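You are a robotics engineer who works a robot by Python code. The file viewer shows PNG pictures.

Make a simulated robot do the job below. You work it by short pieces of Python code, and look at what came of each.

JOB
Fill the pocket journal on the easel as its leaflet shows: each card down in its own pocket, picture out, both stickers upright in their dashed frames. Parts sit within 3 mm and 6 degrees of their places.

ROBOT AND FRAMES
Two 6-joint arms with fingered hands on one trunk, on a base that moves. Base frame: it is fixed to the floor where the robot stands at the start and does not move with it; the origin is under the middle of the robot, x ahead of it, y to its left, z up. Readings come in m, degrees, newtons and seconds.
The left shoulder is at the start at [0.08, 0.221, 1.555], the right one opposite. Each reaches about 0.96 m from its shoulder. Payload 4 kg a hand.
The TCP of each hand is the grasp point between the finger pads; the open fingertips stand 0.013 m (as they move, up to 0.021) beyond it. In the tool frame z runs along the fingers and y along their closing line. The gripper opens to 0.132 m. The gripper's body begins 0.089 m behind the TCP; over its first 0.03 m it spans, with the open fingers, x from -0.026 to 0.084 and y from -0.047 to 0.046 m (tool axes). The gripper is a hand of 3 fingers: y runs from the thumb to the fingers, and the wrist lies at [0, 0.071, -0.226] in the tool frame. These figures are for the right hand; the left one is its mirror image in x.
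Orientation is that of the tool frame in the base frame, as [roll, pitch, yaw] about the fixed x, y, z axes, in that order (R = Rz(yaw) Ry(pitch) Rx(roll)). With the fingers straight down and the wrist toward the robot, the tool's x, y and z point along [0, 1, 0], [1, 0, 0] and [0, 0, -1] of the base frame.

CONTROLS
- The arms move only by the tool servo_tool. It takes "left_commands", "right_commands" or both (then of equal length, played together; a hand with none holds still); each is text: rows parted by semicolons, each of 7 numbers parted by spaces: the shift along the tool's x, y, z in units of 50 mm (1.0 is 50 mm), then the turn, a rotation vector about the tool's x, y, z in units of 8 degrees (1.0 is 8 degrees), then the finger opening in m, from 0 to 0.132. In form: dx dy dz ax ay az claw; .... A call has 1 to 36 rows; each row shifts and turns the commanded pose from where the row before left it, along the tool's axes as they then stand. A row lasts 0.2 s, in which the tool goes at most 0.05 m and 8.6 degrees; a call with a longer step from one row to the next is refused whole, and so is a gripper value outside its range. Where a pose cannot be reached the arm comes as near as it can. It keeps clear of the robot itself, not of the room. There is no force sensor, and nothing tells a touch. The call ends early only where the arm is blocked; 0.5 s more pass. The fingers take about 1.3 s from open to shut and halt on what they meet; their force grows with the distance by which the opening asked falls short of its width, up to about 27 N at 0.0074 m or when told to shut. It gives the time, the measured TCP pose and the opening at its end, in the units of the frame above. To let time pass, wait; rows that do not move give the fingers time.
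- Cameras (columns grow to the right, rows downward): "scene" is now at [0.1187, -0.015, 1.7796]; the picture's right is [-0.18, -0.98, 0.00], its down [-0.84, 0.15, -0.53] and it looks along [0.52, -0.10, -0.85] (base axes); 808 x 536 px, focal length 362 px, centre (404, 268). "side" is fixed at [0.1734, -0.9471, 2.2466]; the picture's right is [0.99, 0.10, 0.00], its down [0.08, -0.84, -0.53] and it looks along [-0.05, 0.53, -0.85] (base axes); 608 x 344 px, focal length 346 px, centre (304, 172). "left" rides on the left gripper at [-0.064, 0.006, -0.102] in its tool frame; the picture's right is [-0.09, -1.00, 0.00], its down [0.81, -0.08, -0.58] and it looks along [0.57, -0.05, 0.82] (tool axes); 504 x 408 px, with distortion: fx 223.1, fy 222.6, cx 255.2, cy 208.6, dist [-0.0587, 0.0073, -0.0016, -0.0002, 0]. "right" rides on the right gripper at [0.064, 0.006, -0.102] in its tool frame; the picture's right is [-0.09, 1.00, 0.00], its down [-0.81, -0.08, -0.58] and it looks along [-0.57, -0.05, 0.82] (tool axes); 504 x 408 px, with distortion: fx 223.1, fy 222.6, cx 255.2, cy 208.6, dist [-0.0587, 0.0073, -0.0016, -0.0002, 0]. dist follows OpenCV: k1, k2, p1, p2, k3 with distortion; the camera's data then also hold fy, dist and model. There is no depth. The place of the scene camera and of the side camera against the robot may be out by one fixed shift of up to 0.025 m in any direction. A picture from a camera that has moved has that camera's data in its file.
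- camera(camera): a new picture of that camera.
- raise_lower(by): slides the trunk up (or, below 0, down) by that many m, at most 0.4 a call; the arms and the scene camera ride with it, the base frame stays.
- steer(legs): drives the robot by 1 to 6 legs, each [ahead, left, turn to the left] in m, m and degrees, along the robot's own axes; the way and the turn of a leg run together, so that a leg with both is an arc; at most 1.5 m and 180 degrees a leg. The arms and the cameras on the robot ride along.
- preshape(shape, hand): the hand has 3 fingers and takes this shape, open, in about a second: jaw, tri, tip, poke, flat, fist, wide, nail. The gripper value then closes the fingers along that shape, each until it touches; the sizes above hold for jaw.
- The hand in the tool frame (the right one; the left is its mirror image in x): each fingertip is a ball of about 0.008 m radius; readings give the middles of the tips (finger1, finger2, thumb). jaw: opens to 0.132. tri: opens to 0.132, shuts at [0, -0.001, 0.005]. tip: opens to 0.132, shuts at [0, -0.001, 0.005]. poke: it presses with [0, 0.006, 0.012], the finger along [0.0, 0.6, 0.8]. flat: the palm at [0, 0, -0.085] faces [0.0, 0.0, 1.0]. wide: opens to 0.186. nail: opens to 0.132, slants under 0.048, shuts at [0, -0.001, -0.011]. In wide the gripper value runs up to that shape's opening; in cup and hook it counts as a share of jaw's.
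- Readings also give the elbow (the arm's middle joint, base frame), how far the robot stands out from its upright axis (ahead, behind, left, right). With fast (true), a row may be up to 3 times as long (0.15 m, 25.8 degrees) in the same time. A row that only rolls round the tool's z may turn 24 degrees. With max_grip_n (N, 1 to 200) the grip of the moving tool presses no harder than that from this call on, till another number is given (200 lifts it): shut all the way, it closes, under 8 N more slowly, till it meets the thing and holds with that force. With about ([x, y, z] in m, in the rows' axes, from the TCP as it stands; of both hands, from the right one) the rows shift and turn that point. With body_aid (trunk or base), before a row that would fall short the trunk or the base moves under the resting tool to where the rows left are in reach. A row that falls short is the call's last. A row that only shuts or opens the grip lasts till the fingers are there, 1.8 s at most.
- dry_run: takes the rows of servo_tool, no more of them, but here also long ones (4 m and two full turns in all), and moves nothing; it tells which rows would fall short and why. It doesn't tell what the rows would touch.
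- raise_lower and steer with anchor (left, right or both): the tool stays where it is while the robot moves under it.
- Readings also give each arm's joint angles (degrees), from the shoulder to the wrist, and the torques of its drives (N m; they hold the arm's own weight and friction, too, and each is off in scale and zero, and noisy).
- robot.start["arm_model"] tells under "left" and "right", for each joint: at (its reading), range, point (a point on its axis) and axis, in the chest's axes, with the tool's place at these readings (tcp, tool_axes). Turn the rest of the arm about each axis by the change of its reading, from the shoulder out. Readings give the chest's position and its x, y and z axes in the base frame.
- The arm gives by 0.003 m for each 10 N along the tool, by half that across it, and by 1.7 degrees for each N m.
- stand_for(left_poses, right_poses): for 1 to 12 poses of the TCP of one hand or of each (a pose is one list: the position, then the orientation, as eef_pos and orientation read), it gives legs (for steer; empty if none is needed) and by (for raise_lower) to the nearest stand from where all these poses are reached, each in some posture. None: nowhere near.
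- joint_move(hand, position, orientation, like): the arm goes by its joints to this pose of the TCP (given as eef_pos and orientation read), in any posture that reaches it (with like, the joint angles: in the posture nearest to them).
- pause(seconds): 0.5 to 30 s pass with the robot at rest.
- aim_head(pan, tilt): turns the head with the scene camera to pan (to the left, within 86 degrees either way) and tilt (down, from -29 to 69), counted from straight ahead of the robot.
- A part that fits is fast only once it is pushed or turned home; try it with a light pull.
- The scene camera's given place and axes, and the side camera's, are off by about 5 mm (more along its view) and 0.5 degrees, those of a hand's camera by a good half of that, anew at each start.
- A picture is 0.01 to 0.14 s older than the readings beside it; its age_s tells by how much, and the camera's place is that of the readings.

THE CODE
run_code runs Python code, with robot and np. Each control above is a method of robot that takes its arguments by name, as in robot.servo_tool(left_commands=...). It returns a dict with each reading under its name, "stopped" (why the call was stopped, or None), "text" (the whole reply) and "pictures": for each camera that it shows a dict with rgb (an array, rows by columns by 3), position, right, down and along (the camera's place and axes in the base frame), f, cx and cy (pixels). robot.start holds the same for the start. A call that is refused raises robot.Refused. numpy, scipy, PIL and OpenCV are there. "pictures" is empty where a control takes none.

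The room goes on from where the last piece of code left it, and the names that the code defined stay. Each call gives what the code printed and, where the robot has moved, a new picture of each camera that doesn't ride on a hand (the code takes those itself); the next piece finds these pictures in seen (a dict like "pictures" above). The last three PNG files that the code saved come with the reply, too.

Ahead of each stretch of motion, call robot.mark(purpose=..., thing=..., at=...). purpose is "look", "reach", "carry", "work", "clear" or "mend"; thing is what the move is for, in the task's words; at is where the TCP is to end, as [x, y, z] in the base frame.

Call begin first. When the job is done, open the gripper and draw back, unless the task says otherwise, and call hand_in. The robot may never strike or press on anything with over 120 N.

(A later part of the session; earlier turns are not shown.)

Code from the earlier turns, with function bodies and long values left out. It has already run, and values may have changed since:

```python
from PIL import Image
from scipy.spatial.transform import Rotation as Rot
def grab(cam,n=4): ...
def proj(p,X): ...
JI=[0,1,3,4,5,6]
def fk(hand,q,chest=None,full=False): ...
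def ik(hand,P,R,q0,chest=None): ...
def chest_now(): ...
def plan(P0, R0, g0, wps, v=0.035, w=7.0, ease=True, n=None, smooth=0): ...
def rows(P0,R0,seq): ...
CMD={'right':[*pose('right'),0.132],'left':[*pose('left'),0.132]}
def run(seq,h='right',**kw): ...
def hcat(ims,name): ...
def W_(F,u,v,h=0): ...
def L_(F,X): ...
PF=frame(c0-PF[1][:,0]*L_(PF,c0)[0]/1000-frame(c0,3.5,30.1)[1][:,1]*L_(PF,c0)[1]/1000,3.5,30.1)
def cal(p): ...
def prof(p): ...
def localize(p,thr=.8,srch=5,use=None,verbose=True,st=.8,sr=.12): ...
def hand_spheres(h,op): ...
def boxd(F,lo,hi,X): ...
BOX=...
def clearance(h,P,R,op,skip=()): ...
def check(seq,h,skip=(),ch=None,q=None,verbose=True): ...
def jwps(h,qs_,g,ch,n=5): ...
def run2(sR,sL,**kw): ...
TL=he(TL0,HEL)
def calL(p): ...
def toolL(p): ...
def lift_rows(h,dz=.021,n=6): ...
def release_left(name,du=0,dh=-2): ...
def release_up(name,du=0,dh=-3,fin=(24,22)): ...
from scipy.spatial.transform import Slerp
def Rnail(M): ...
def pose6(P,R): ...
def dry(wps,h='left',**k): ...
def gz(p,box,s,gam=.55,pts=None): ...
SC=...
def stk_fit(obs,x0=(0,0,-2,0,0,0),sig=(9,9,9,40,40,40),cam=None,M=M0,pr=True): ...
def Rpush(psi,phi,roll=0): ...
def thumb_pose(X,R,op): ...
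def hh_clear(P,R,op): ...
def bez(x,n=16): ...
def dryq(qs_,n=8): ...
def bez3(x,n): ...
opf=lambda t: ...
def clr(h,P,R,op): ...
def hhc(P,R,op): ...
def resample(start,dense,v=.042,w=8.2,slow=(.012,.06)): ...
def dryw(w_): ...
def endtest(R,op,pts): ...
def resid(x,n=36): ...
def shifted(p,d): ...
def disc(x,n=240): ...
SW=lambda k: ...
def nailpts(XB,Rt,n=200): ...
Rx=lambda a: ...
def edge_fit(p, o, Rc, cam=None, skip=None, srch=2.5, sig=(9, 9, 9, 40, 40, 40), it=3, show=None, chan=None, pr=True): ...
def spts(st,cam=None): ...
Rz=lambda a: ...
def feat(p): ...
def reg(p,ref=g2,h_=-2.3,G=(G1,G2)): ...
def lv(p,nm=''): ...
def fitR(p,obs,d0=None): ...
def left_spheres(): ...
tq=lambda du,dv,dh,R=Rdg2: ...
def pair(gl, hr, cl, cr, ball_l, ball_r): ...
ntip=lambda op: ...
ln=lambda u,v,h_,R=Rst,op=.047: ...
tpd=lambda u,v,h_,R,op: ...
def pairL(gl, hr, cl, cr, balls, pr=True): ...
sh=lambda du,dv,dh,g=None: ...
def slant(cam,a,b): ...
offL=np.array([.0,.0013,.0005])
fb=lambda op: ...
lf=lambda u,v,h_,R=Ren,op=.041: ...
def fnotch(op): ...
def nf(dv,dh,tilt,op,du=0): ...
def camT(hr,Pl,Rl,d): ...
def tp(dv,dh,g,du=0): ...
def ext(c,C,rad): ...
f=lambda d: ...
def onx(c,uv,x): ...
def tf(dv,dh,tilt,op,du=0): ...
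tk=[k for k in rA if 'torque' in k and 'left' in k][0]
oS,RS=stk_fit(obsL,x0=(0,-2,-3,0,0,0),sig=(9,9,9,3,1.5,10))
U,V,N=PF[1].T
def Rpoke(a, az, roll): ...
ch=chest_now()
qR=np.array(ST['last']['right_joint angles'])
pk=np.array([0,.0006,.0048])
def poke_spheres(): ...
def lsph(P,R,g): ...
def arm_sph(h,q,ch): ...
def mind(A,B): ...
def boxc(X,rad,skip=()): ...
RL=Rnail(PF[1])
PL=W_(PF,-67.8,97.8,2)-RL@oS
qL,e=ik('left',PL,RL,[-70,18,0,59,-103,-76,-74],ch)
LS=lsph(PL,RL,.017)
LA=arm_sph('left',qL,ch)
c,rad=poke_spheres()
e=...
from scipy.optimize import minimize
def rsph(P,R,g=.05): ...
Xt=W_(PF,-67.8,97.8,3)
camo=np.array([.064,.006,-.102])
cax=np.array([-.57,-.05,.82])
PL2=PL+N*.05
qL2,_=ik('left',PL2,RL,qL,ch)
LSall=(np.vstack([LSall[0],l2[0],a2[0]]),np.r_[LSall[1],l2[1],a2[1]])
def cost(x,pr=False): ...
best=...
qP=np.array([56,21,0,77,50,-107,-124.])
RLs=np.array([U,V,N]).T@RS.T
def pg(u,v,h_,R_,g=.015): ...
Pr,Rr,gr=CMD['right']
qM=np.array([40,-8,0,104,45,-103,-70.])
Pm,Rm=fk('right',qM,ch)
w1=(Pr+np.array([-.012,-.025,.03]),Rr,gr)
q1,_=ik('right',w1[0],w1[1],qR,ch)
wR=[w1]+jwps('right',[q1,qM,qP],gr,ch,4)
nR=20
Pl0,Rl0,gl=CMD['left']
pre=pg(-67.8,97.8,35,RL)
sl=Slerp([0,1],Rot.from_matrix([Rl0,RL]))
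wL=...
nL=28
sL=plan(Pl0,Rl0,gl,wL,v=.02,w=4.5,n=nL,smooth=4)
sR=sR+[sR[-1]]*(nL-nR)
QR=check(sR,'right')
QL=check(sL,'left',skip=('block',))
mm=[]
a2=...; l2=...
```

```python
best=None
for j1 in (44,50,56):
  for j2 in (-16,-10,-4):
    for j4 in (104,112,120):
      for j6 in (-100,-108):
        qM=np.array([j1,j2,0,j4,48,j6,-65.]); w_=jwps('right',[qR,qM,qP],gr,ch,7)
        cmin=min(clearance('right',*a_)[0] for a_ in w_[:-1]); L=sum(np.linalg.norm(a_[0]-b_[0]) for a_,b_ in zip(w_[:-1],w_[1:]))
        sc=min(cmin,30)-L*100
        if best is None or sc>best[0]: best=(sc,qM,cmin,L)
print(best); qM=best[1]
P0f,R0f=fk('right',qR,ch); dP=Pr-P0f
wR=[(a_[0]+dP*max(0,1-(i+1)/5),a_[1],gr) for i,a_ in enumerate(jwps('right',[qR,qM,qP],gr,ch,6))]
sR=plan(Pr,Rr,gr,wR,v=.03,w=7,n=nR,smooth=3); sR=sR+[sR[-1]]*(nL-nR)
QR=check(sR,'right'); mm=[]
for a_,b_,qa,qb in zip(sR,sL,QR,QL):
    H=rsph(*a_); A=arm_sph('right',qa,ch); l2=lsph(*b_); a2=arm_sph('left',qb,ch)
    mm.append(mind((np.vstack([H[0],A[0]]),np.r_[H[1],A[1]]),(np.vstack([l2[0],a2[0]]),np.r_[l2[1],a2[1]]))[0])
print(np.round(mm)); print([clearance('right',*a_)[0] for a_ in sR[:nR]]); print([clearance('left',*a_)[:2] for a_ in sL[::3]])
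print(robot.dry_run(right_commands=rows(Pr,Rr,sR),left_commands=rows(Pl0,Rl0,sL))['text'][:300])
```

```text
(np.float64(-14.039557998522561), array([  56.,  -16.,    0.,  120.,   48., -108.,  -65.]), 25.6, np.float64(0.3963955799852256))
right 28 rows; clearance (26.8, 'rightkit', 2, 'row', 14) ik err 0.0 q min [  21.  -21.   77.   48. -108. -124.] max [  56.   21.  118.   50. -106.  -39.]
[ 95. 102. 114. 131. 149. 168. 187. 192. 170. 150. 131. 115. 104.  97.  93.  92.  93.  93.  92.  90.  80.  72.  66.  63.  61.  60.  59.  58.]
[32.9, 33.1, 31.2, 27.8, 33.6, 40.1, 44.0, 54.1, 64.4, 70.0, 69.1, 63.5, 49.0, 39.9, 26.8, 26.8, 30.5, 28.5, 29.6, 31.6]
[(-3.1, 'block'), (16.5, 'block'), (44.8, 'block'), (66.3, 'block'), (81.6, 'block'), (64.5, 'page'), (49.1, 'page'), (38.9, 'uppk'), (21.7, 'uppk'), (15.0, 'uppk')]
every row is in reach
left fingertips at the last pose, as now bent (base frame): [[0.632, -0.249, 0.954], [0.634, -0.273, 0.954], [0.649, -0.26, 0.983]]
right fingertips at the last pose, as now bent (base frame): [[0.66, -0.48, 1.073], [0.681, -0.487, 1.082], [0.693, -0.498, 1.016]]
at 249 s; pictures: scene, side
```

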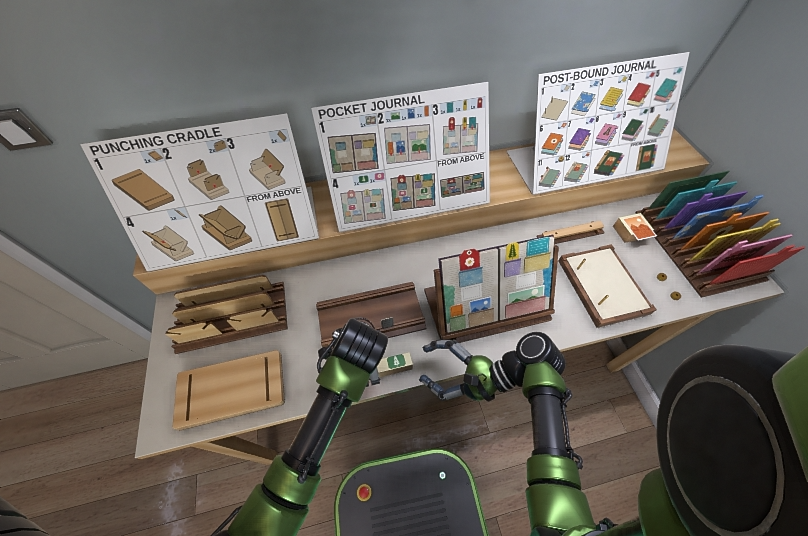

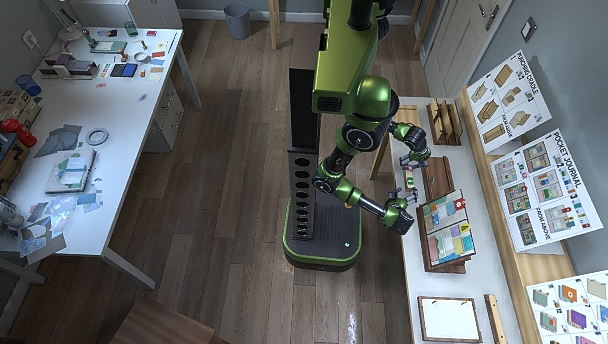

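```python
RLp=RLs@Rx(2.3); pre=pg(-67.8,97.8,30,RLp)
sl=Slerp([0,1],Rot.from_matrix([Rl0,RLp]))
wL=[(Pl0+np.array([-.003,-.004,.035]),sl(.05).as_matrix(),gl),(np.array([.585,-.09,.96]),sl(.4).as_matrix(),gl),(np.array([.615,-.2,.975]),sl(.82).as_matrix(),gl),pre]
sL=plan(Pl0,Rl0,gl,wL,v=.02,w=4.5,n=nL,smooth=4); QL=check(sL,'left',skip=('block',))
t=robot.dry_run(right_commands=rows(Pr,Rr,sR),left_commands=rows(Pl0,Rl0,sL))['text']; print(t[:100])
assert 'every row' in t
robot.mark(purpose='carry',thing='pink flower sticker',at=[float(x) for x in pre[0]])
r=run2(sR,sL)
m1=calL(grab('left')); n1=cal(grab('right',6))
Image.fromarray(m1['rgb']).resize((1008,816),Image.BICUBIC).save('a.png'); Image.fromarray(n1['rgb']).resize((1008,816),Image.BICUBIC).save('b.png')
```

```text
left 28 rows; clearance (11.1, 'blueIn', 8, 'row', 27) ik err 0.0 q min [ -74.  -12.   59. -108.  -80. -140.] max [-36.  17. 118. -20. -75. -74.]
every row is in reach
left fingertips at the last pose, as now bent (base frame): [[0.638, -0.249, 0
t 255.2 stopped None right P [ 0.6803 -0.4963  1.0482] err mm [ 1.2 -4.6 -0.1] rot err [-0.03  0.09  0.08] grip 0.0501 q [56.5, 20.9, 0.0, 77.8, 50.2, -107.6, -123.9] chest [0.2092, -0.0432, 1.455]
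t 255.2 stopped None left P [ 0.6564 -0.2609  0.9594] err mm [ 0.9 -2.4 -1.7] rot err [ 0.07  0.3  -0.26] grip 0.0166 q [-73.7, 17.1, 0.0, 59.7, -107.7, -80.5, -74.0] chest [0.2092, -0.0432, 1.455]
at 255 s; pictures: scene, side, a.png, b.png
```

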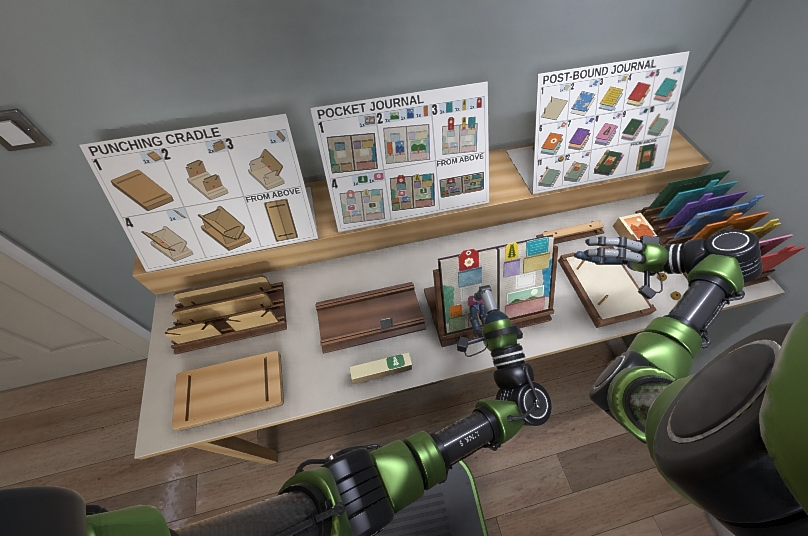

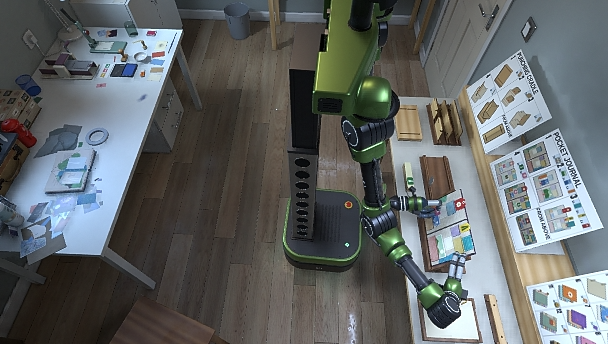

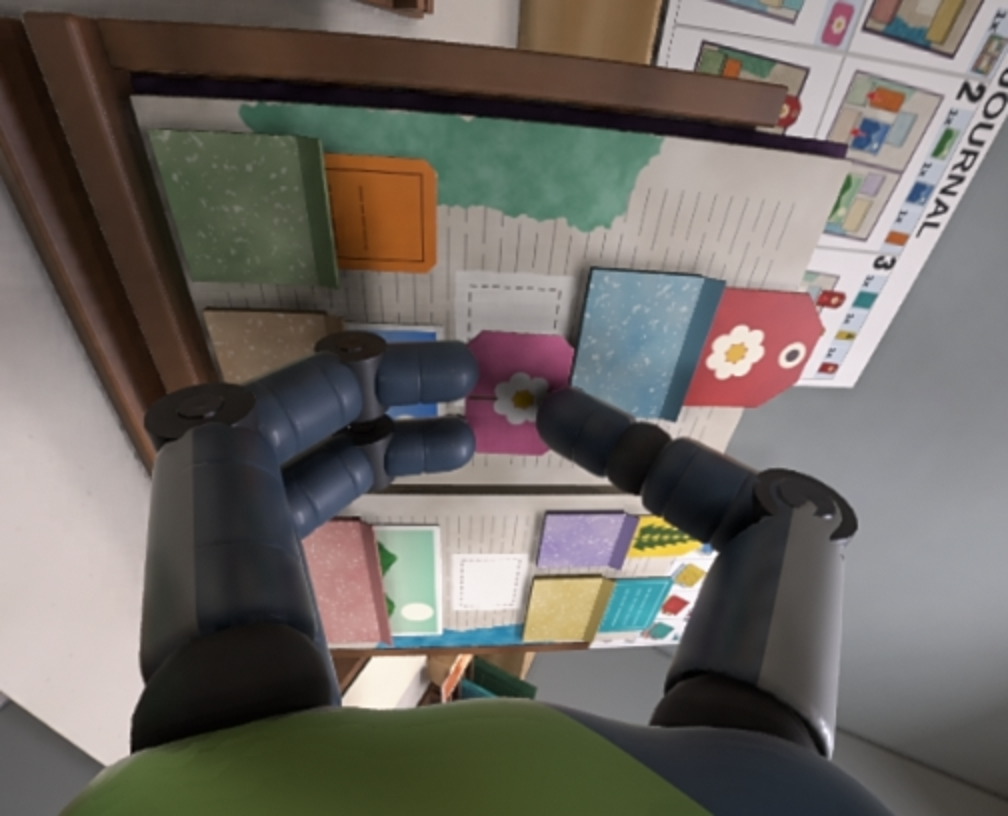

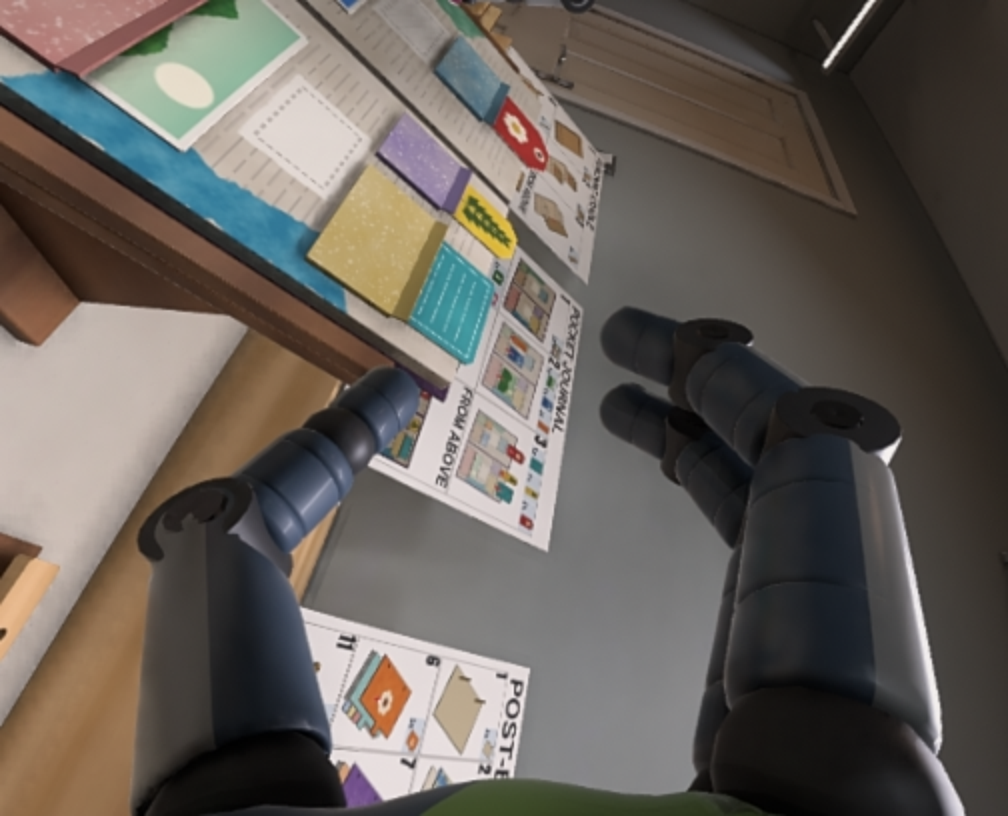

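```python
m1l=localize(m1,thr=.7,st=1.5,sr=.3); Pl,Rl=toolL(m1l)
print('sticker in PF',L_(PF,Pl+Rl@oS).round(1),'rot',np.degrees(Rot.from_matrix(PF[1].T@Rl@RS).as_rotvec()).round(2))
pts=np.vstack([proj(m1l,W_(PF,-67.8+a,97.8+b,0)) for a,b in ((-20,-14),(-20,14),(20,14),(20,-14),(-20,0))]+[proj(m1l,W_(PF,66.2+a,97.8+b,0)) for a,b in ((-20,-14),(-20,14),(20,14),(20,-14))]+[proj(TL,oS+RS@np.array([*c_,0])/1000) for c_ in SC.values()])
gz(m1,(195,125,305,240),9,gam=.7,pts=pts).save('a.png'); gz(m1,(205,260,285,320),9,gam=.9,pts=pts).save('b.png')
print(r[tk])
```

```text
loc n 88 [-0.56  1.56  0.77 -0.2  -0.1  -0.15] sd [0.06 0.07 0.1 ] med 0.13
sticker in PF [-66.2  96.8  29.7] rot [ 2.23 -0.4  -0.06]
[-2.55, 12.57, -0.79, 7.53, -0.67, -0.1, 0.07]
at 255 s; pictures: a.png, b.png
```

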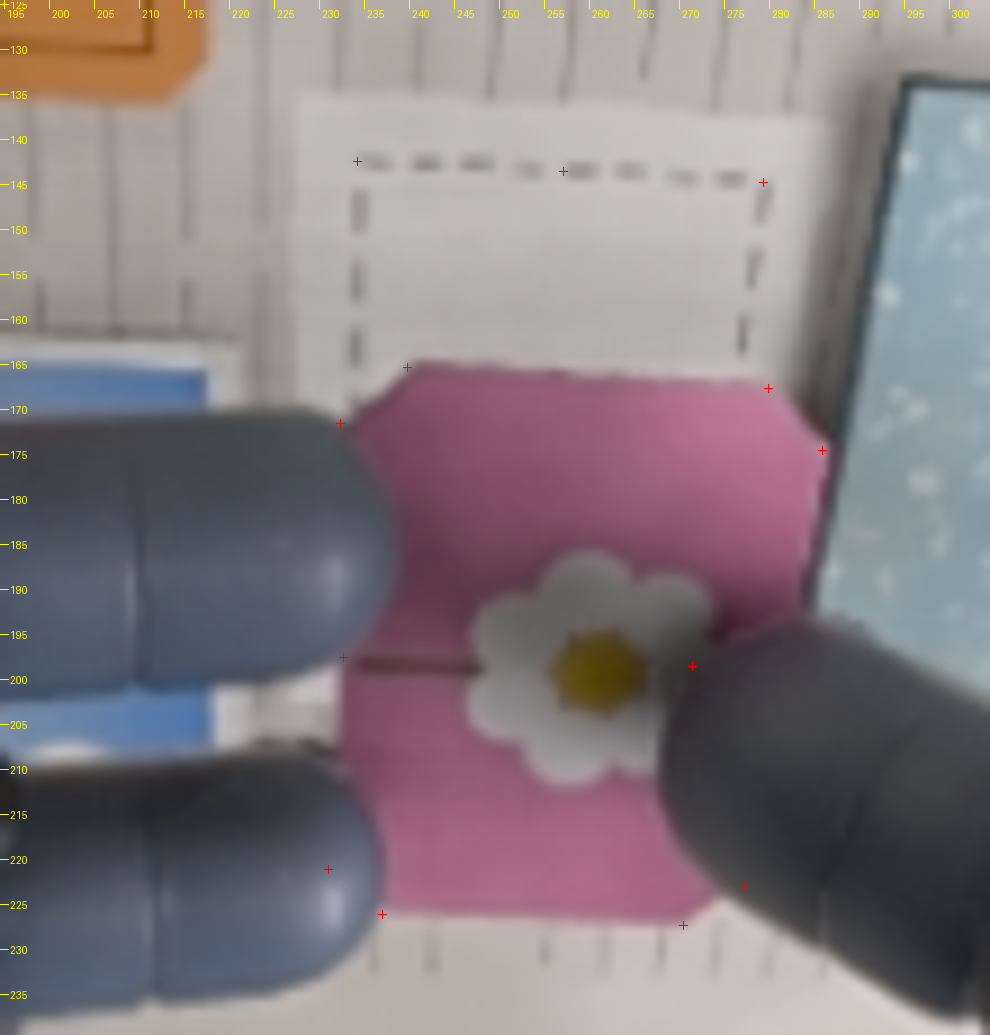

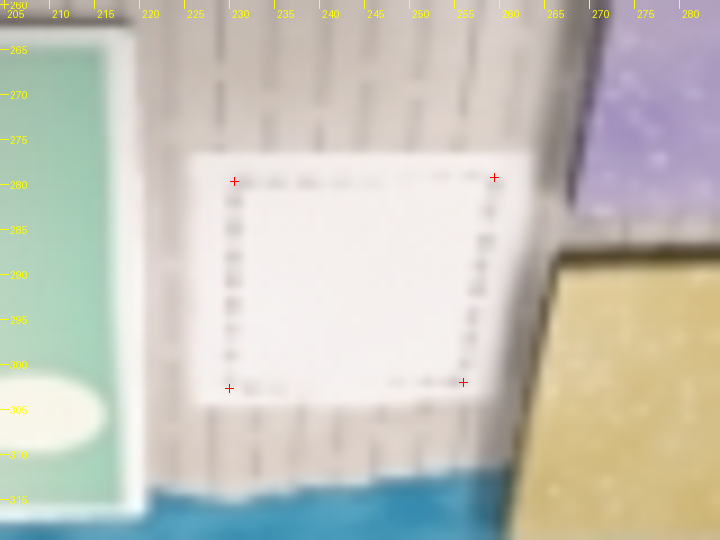

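```python
RLp=Rot.from_rotvec(V*np.radians(.35)).as_matrix()@RLp
cor=np.array([-1.6,1.0,.3])
def pgc(u,v,h_,R_=None,g=.015): return pg(u+cor[0],v+cor[1],h_+cor[2],RLp if R_ is None else R_,g)
P,R,g=CMD['left']; tgt=pgc(-67.8,98.3,7)
robot.mark(purpose='carry',thing='pink flower sticker',at=[float(x) for x in pgc(-67.8,98.3,3)[0]])
r=run(plan(P,R,g,[tgt],v=.006,n=6),'left'); print(r[tk],r['left_fingertips'])
def look():
    p=calL(grab('left')); q=localize(p,thr=.7,st=1.5,sr=.3); Pl,Rl=toolL(q)
    print('grip point in PF',L_(PF,Pl+Rl@oS).round(2),'rot',np.degrees(Rot.from_matrix(PF[1].T@Rl@RS).as_rotvec()).round(2)); return q
m2=look(); n2=cal(grab('right',10))
gz(m2,(195,125,305,240),9,gam=.7).save('a.png'); gz(n2,(170,0,260,45),12,gam=.5).save('b.png')
```

```text
t 256.7 stopped None left P [ 0.6763 -0.2569  0.9501] err mm [ 0.5 -1.3 -0.9] rot err [-0.11  0.29  0.04] grip 0.0166 q [-71.3, 18.6, 0.0, 56.0, -108.6, -79.5, -71.3] chest [0.2093, -0.0433, 1.455]
[-2.56, 13.62, -0.66, 7.27, -0.76, -0.15, 0.11] [[-0.0123, 0.0162, -0.0105], [0.0123, 0.016, -0.0108], [-0.0001, -0.0151, -0.0133]]
loc n 50 [-0.98  0.33  0.79 -0.15 -0.2  -0.11] sd [0.08 0.08 0.12] med 0.14
grip point in PF [-68.99  99.4    7.52] rot [2.22 0.12 0.17]
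at 257 s; pictures: scene, side, a.png, b.png
```

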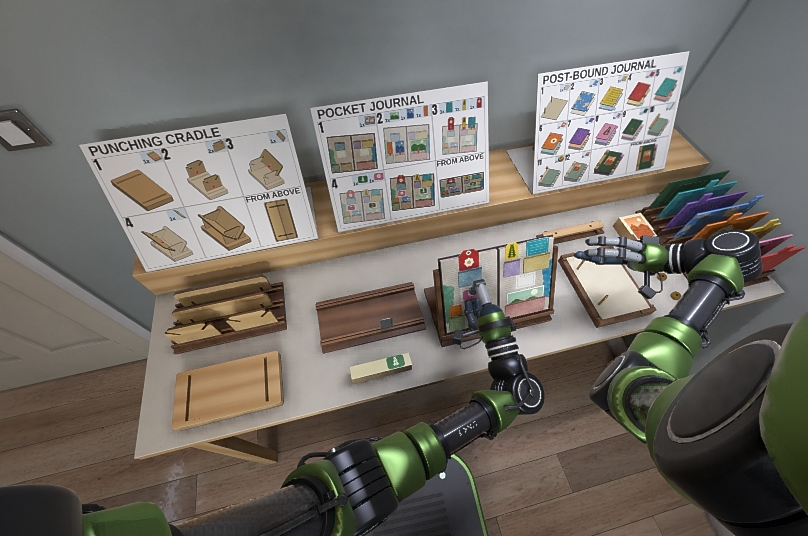

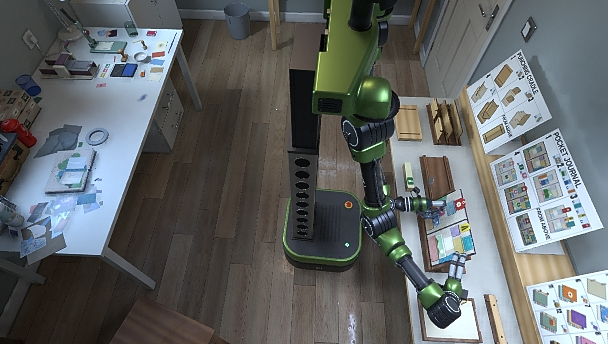

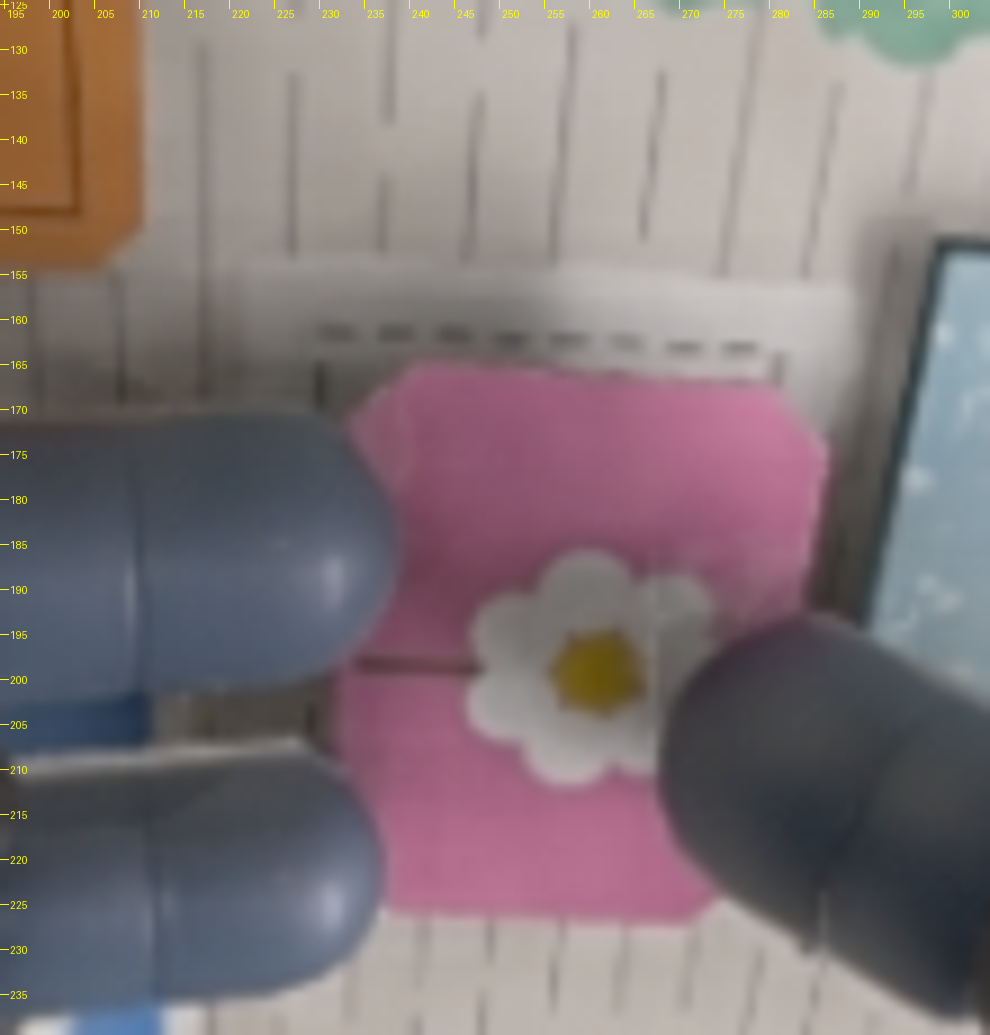

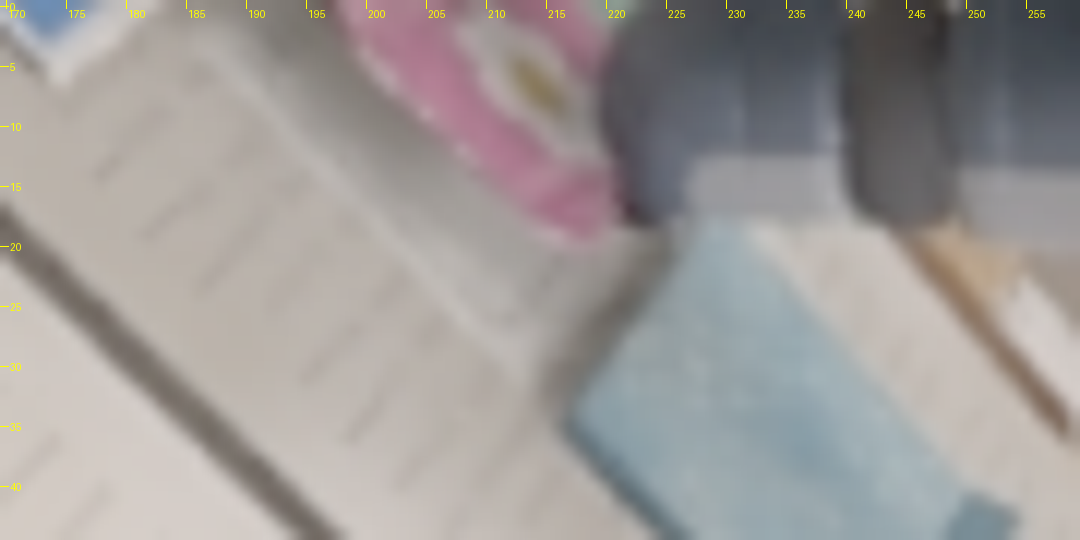

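```python
tau0=np.array(r[tk])
def force(r,tau0):
    q=np.array(r['left_joint angles']); ch=chest_now(); P0_,_=fk('left',q,ch); J=[]
    for i in JI:
        d=q.copy(); d[i]+=.1; J.append((fk('left',d,ch)[0]-P0_)/np.radians(.1))
    J=np.array(J); w=np.array([1,1,1,2.5,2.5,1.])
    F=-np.linalg.lstsq(J*w[:,None],(np.array(r[tk])-tau0)[JI]*w,rcond=None)[0]
    return F
cor=cor+[1.0,-.8,0]
P,R,g=CMD['left']; tgt=pgc(-67.8,98.3,2.7)
r=run(plan(P,R,g,[tgt],v=.002,n=4)+[tgt],'left'); print(r[tk],r['left_fingertips'],'F on hand (PF)',(force(r,tau0)@PF[1]).round(1))
m3=look(); n3=cal(grab('right',10))
gz(m3,(195,125,305,240),9,gam=.7).save('a.png'); gz(n3,(170,0,260,45),12,gam=.5).save('b.png')
```

```text
t 257.8 stopped None left P [ 0.6787 -0.2575  0.9471] err mm [-0.4 -1.1 -1. ] rot err [-0.01  0.29  0.04] grip 0.0166 q [-71.0, 19.3, 0.0, 54.3, -108.9, -79.6, -70.3] chest [0.2093, -0.0432, 1.455]
[-2.86, 13.88, -0.76, 6.95, -0.76, -0.33, 0.13] [[-0.0123, 0.0162, -0.0105], [0.0123, 0.016, -0.0108], [-0.0001, -0.0151, -0.0133]] F on hand (PF) [ 0.4  0.  -0.9]
loc n 46 [-0.91  0.16 -0.26 -0.16 -0.19 -0.24] sd [0.07 0.08 0.12] med 0.14
grip point in PF [-67.99  97.31   3.31] rot [2.24 0.1  0.15]
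at 258 s; pictures: scene, side, a.png, b.png
```

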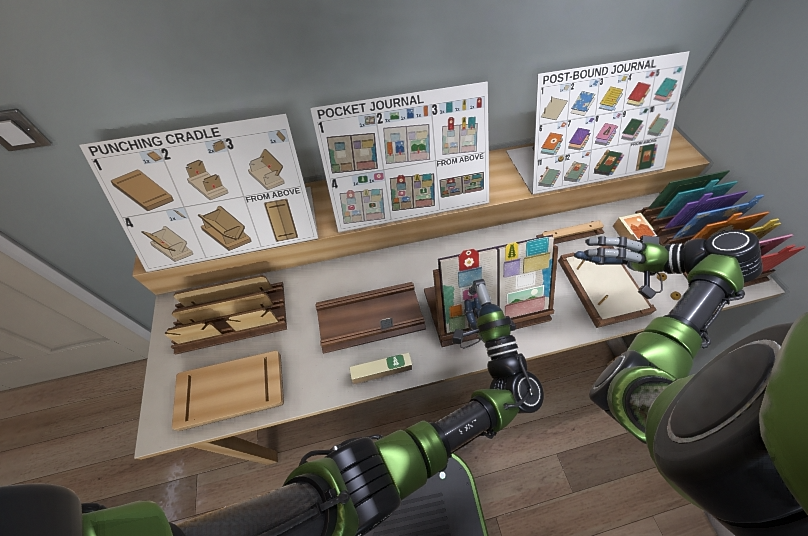

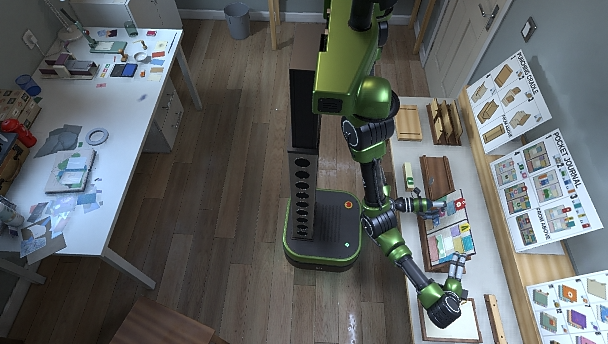

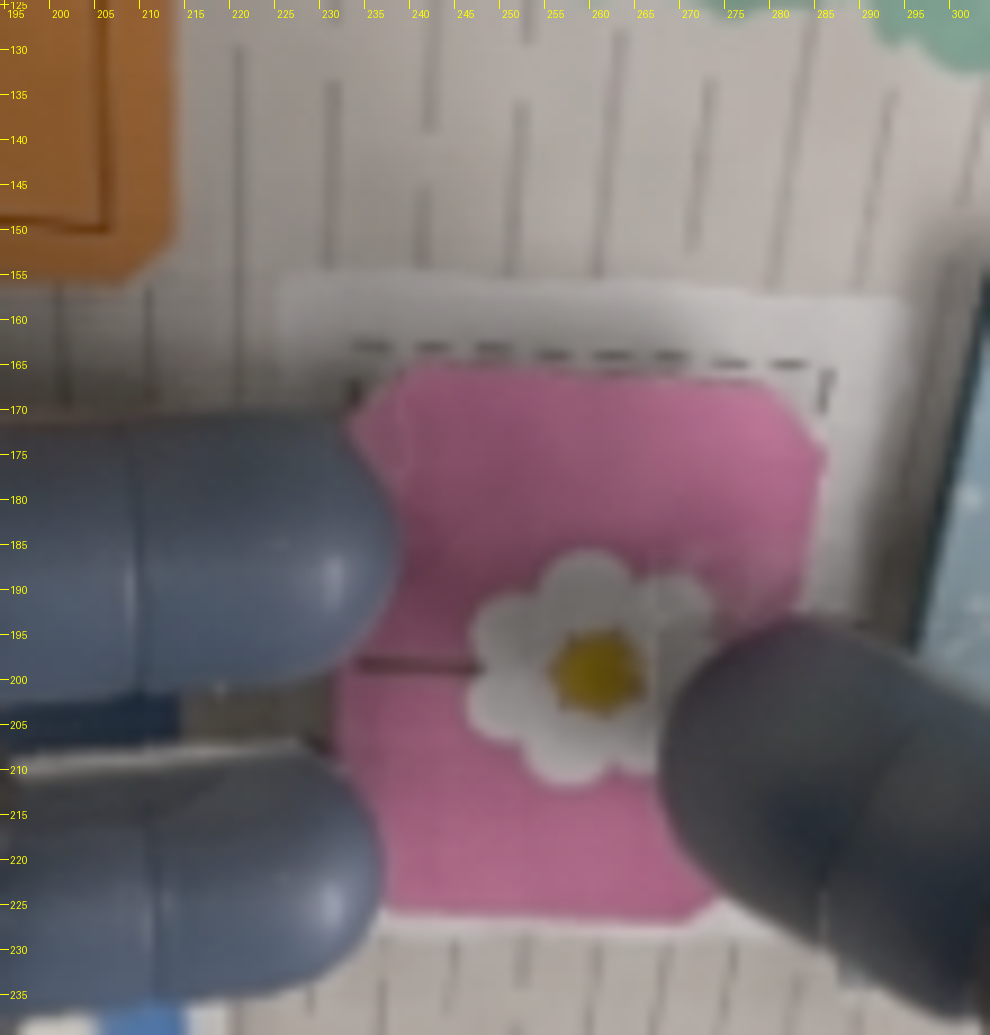

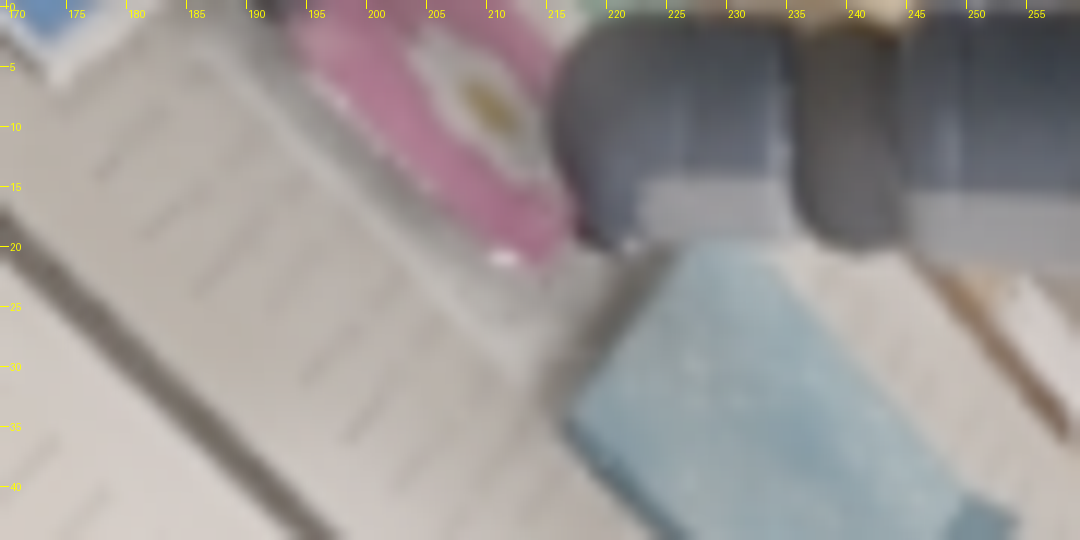

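```python
tau0=np.array(r[tk]); cor=cor+[0,1.1,0]
seq=[pgc(-67.8,98.3,2.3),pgc(-67.8,98.3,1.7),pgc(-67.8,98.3,1.1),pgc(-67.8,98.3,1.1)]
r=run(seq,'left'); print(r[tk],r['left_fingertips'],'F on hand (PF)',(force(r,tau0)@PF[1]).round(1))
m4=look(); n4=cal(grab('right',10))
hcat([gz(m4,(205,150,305,240),7,gam=.7),gz(m3,(205,150,305,240),7,gam=.7)],'a.png'); gz(n4,(170,0,260,45),12,gam=.5).save('b.png')
```

```text
t 258.7 stopped None left P [ 0.6803 -0.2573  0.946 ] err mm [-0.8 -1.  -2.3] rot err [-0.11  0.29  0.04] grip 0.0166 q [-70.8, 19.4, 0.0, 54.1, -108.9, -79.4, -70.1] chest [0.2092, -0.0432, 1.455]
[-2.6, 13.42, -0.78, 7.25, -0.67, -0.17, 0.07] [[-0.0123, 0.0162, -0.0105], [0.0123, 0.016, -0.0108], [-0.0001, -0.0151, -0.0133]] F on hand (PF) [-0.2  0.2  0.9]
loc n 56 [-0.79  1.39 -0.85 -0.22 -0.22 -0.26] sd [0.08 0.07 0.11] med 0.16
grip point in PF [-67.66  98.39   2.12] rot [2.22 0.06 0.18]
at 259 s; pictures: scene, side, a.png, b.png
```

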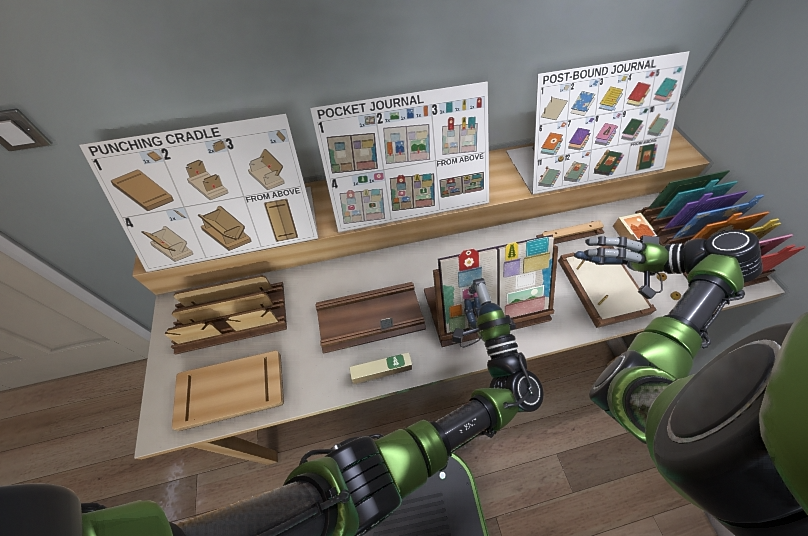

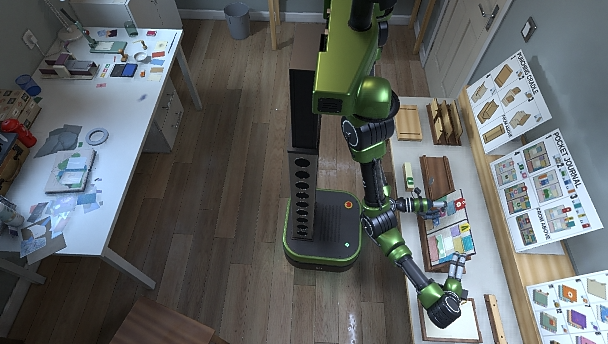

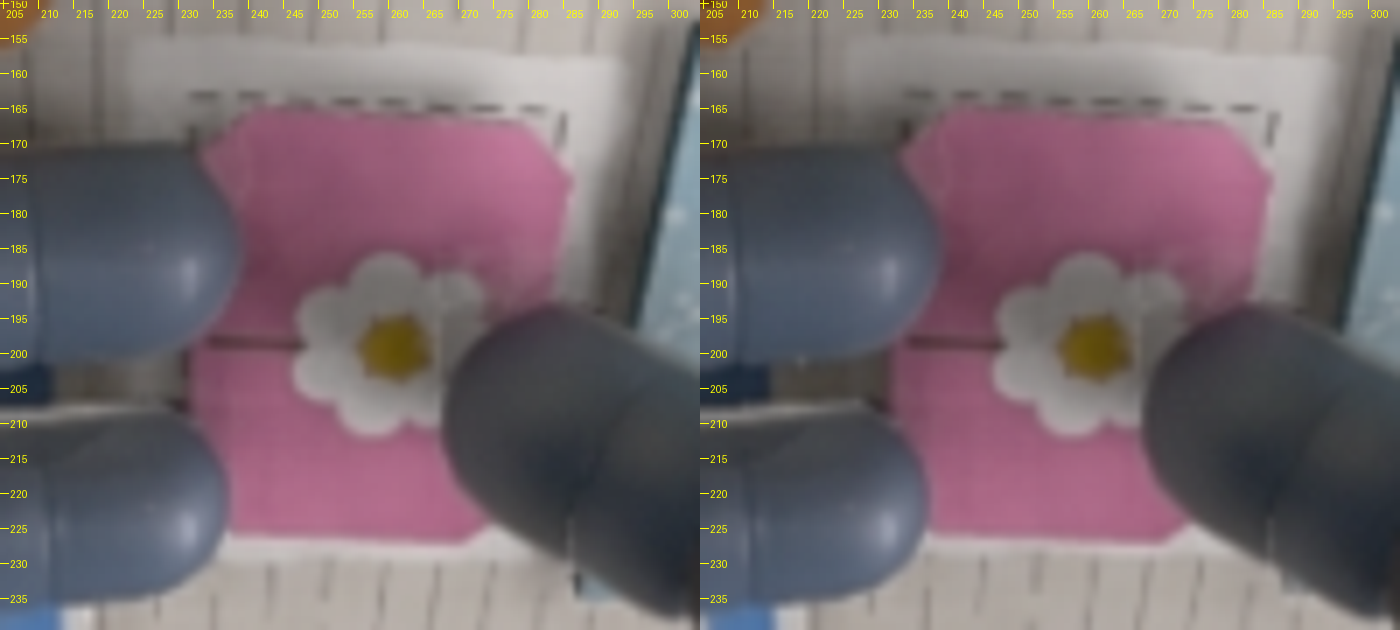

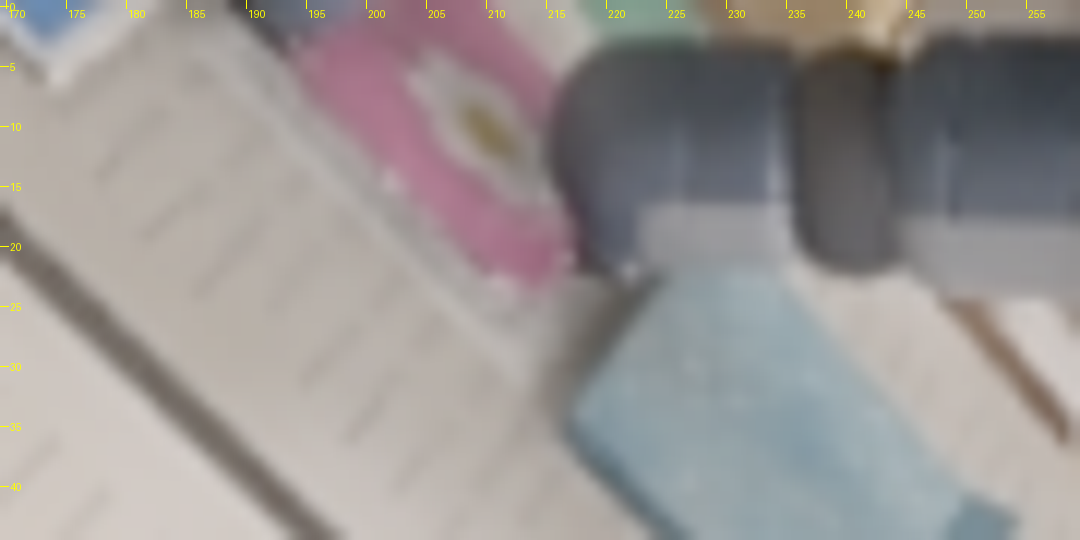

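```python
seq=[pgc(-67.8,98.3,.5),pgc(-67.8,98.3,-.1),pgc(-67.8,98.3,-.1)]
r=run(seq,'left'); print(r[tk],r['left_fingertips'],'F on hand (PF)',(force(r,tau0)@PF[1]).round(1))
m5=look(); n5=cal(grab('right',10))
hcat([gz(m5,(205,150,305,240),7,gam=.7),gz(m4,(205,150,305,240),7,gam=.7)],'a.png'); gz(n5,(170,0,260,45),12,gam=.5).save('b.png')
```

```text
t 259.8 stopped None left P [ 0.6815 -0.2585  0.9456] err mm [-0.6 -2.3 -2.1] rot err [-0.11  0.29  0.04] grip 0.0155 q [-70.7, 19.5, 0.0, 53.9, -108.9, -79.3, -70.0] chest [0.2089, -0.0432, 1.455]
[-1.98, 13.53, -0.8, 6.97, -0.64, -0.27, 0.08] [[-0.0123, 0.0162, -0.0105], [0.0124, 0.0144, -0.0122], [-0.0001, -0.0151, -0.0133]] F on hand (PF) [ 0.1 -0.2  2. ]
loc n 63 [-0.55  2.28  0.46 -0.27 -0.12 -0.24] sd [0.08 0.09 0.11] med 0.19
grip point in PF [-67.46  98.12   1.21] rot [2.16 0.04 0.17]
at 260 s; pictures: scene, side, a.png, b.png
```

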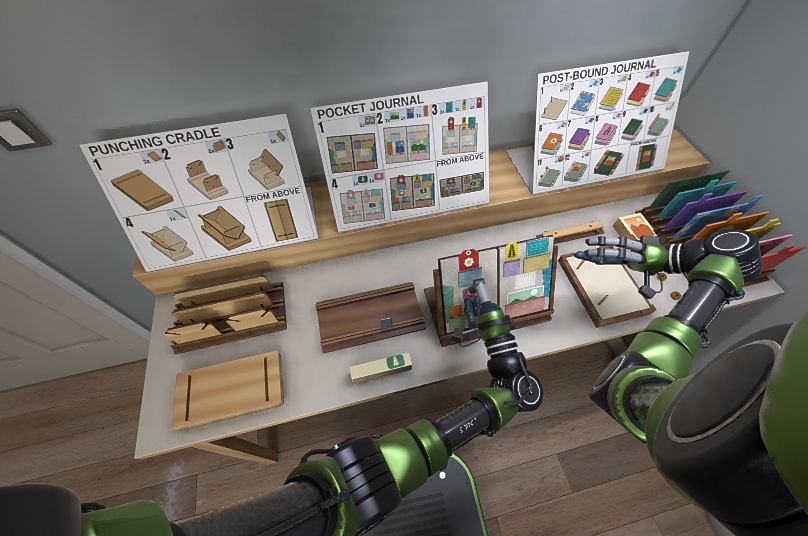

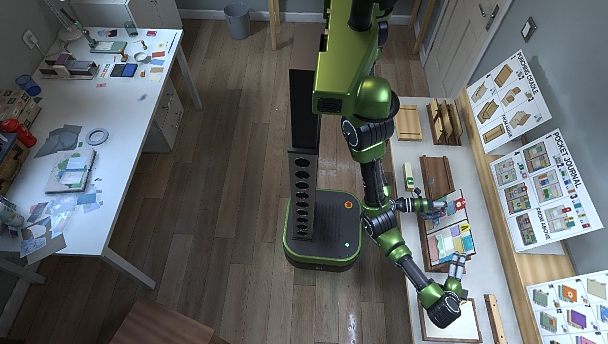

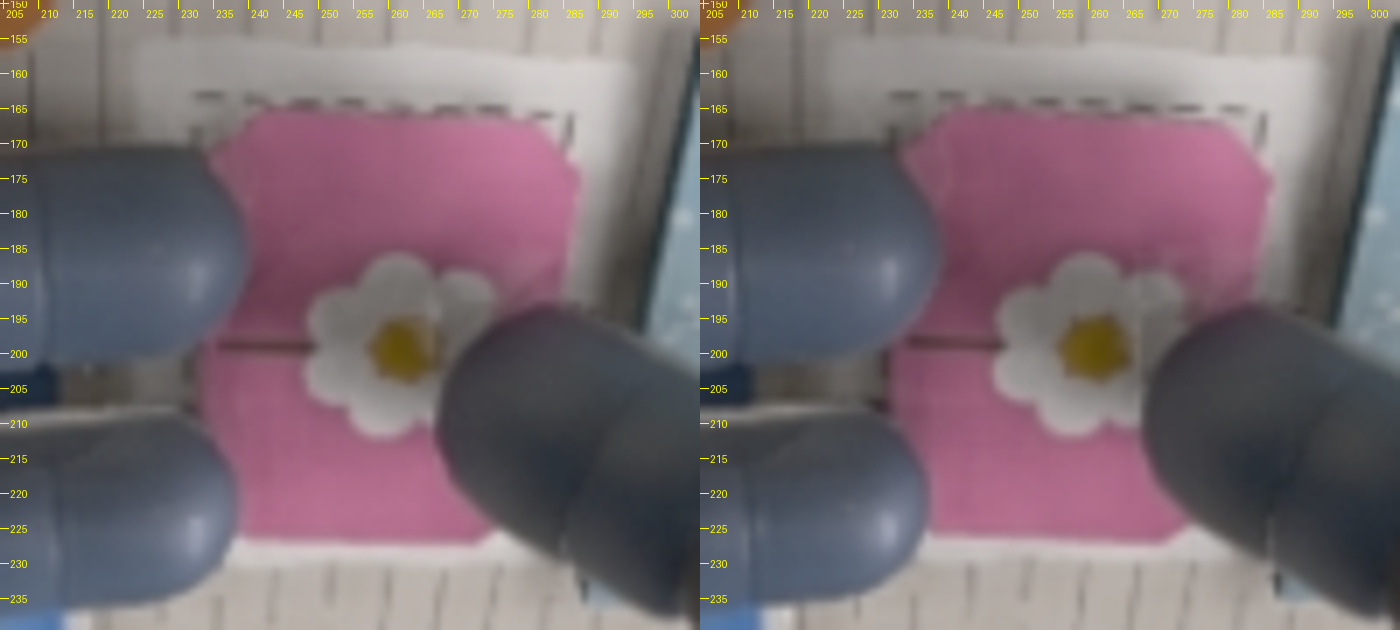

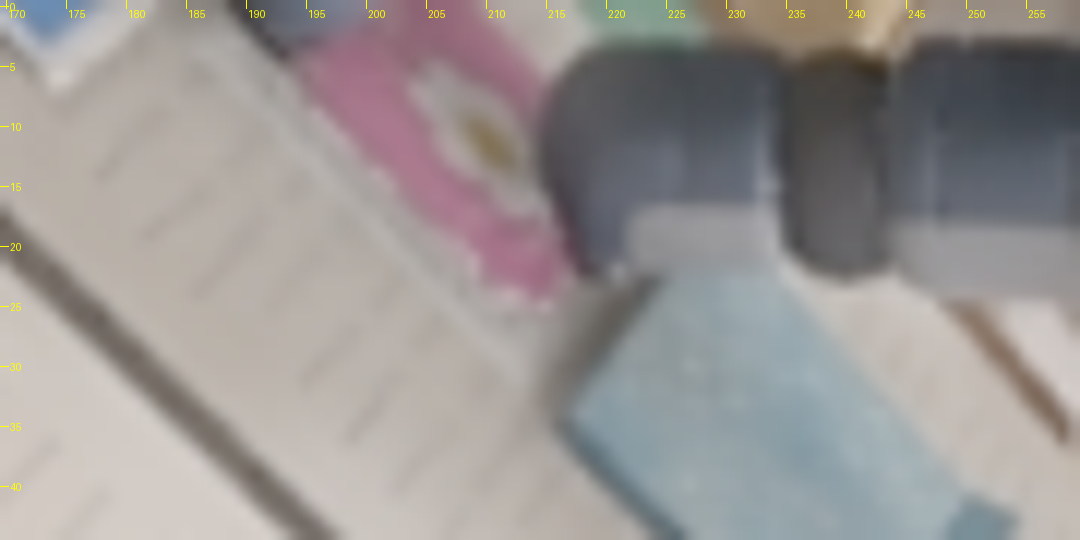

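```python
pp=calL(grab('left',10)); nn=cal(grab('right',16))
nl=localize(nn,thr=.6,st=3,sr=.4)
obsL=dict(BLb=(234,172.2),BLs=(241,164.7),TLs=(280.6,166.7),TLt=(287.5,174.9),TRs=(271.7,227.2))
o5,R5=stk_fit(obsL,x0=(0,-2,-3,0,0,0),sig=(9,9,9,3,1.5,10)); Pl,Rl=toolL(m5)
for k,c_ in SC.items(): print(k,L_(PF,Pl+Rl@(o5+R5@np.array([*c_,0])/1000)).round(1))
gz(pp,(222,155,296,234),13,gam=.7,pts=np.array(list(obsL.values()))).save('a.png')
pts=np.vstack([proj(nl,W_(PF,-67.5+a,98.8+b,.5)) for a,b in SC.values()]+[proj(nl,W_(PF,-67.8+20,97.8+14,0))])
hcat([gz(nn,(186,0,226,32),16,gam=.5,pts=pts),gz(n4,(186,0,226,32),16,gam=.5,pts=pts)],'b.png')
print(proj(nl,W_(PF,-47.5,109,.5)),proj(nl,W_(PF,-47.5,109,2.5)),proj(nl,W_(PF,-47.5,111,.5)),proj(nl,W_(PF,-45.5,109,.5)))
```

```text
loc n 79 [ 0.64 -1.08  1.22  0.11  0.05  0.17] sd [0.13 0.16 0.16] med 0.14
pose [-0.12 -2.11 -3.54 -2.63  0.32 -0.86] sd [0.4 0.1 0.7 1.2 0.7 0.3] res [-0.3 -0.7  0.1  0.5  0.5  0.7 -0.5 -0.6  0.2  0.1]
BLs [-87.3  88.5   0.4]
BLb [-83.6  84.8   0.3]
BRb [-51.   85.    0.6]
BRs [-47.3  88.8   0.7]
TRs [-47.5 109.3   1.5]
TRt [-51.2 113.    1.6]
TLt [-83.8 112.8   1.4]
TLs [-87.5 109.1   1.2]
[[209.1472  25.3536]] [[210.1453  23.8981]] [[210.5874  26.8771]] [[208.6047  26.0285]]
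at 260 s; pictures: a.png, b.png
```

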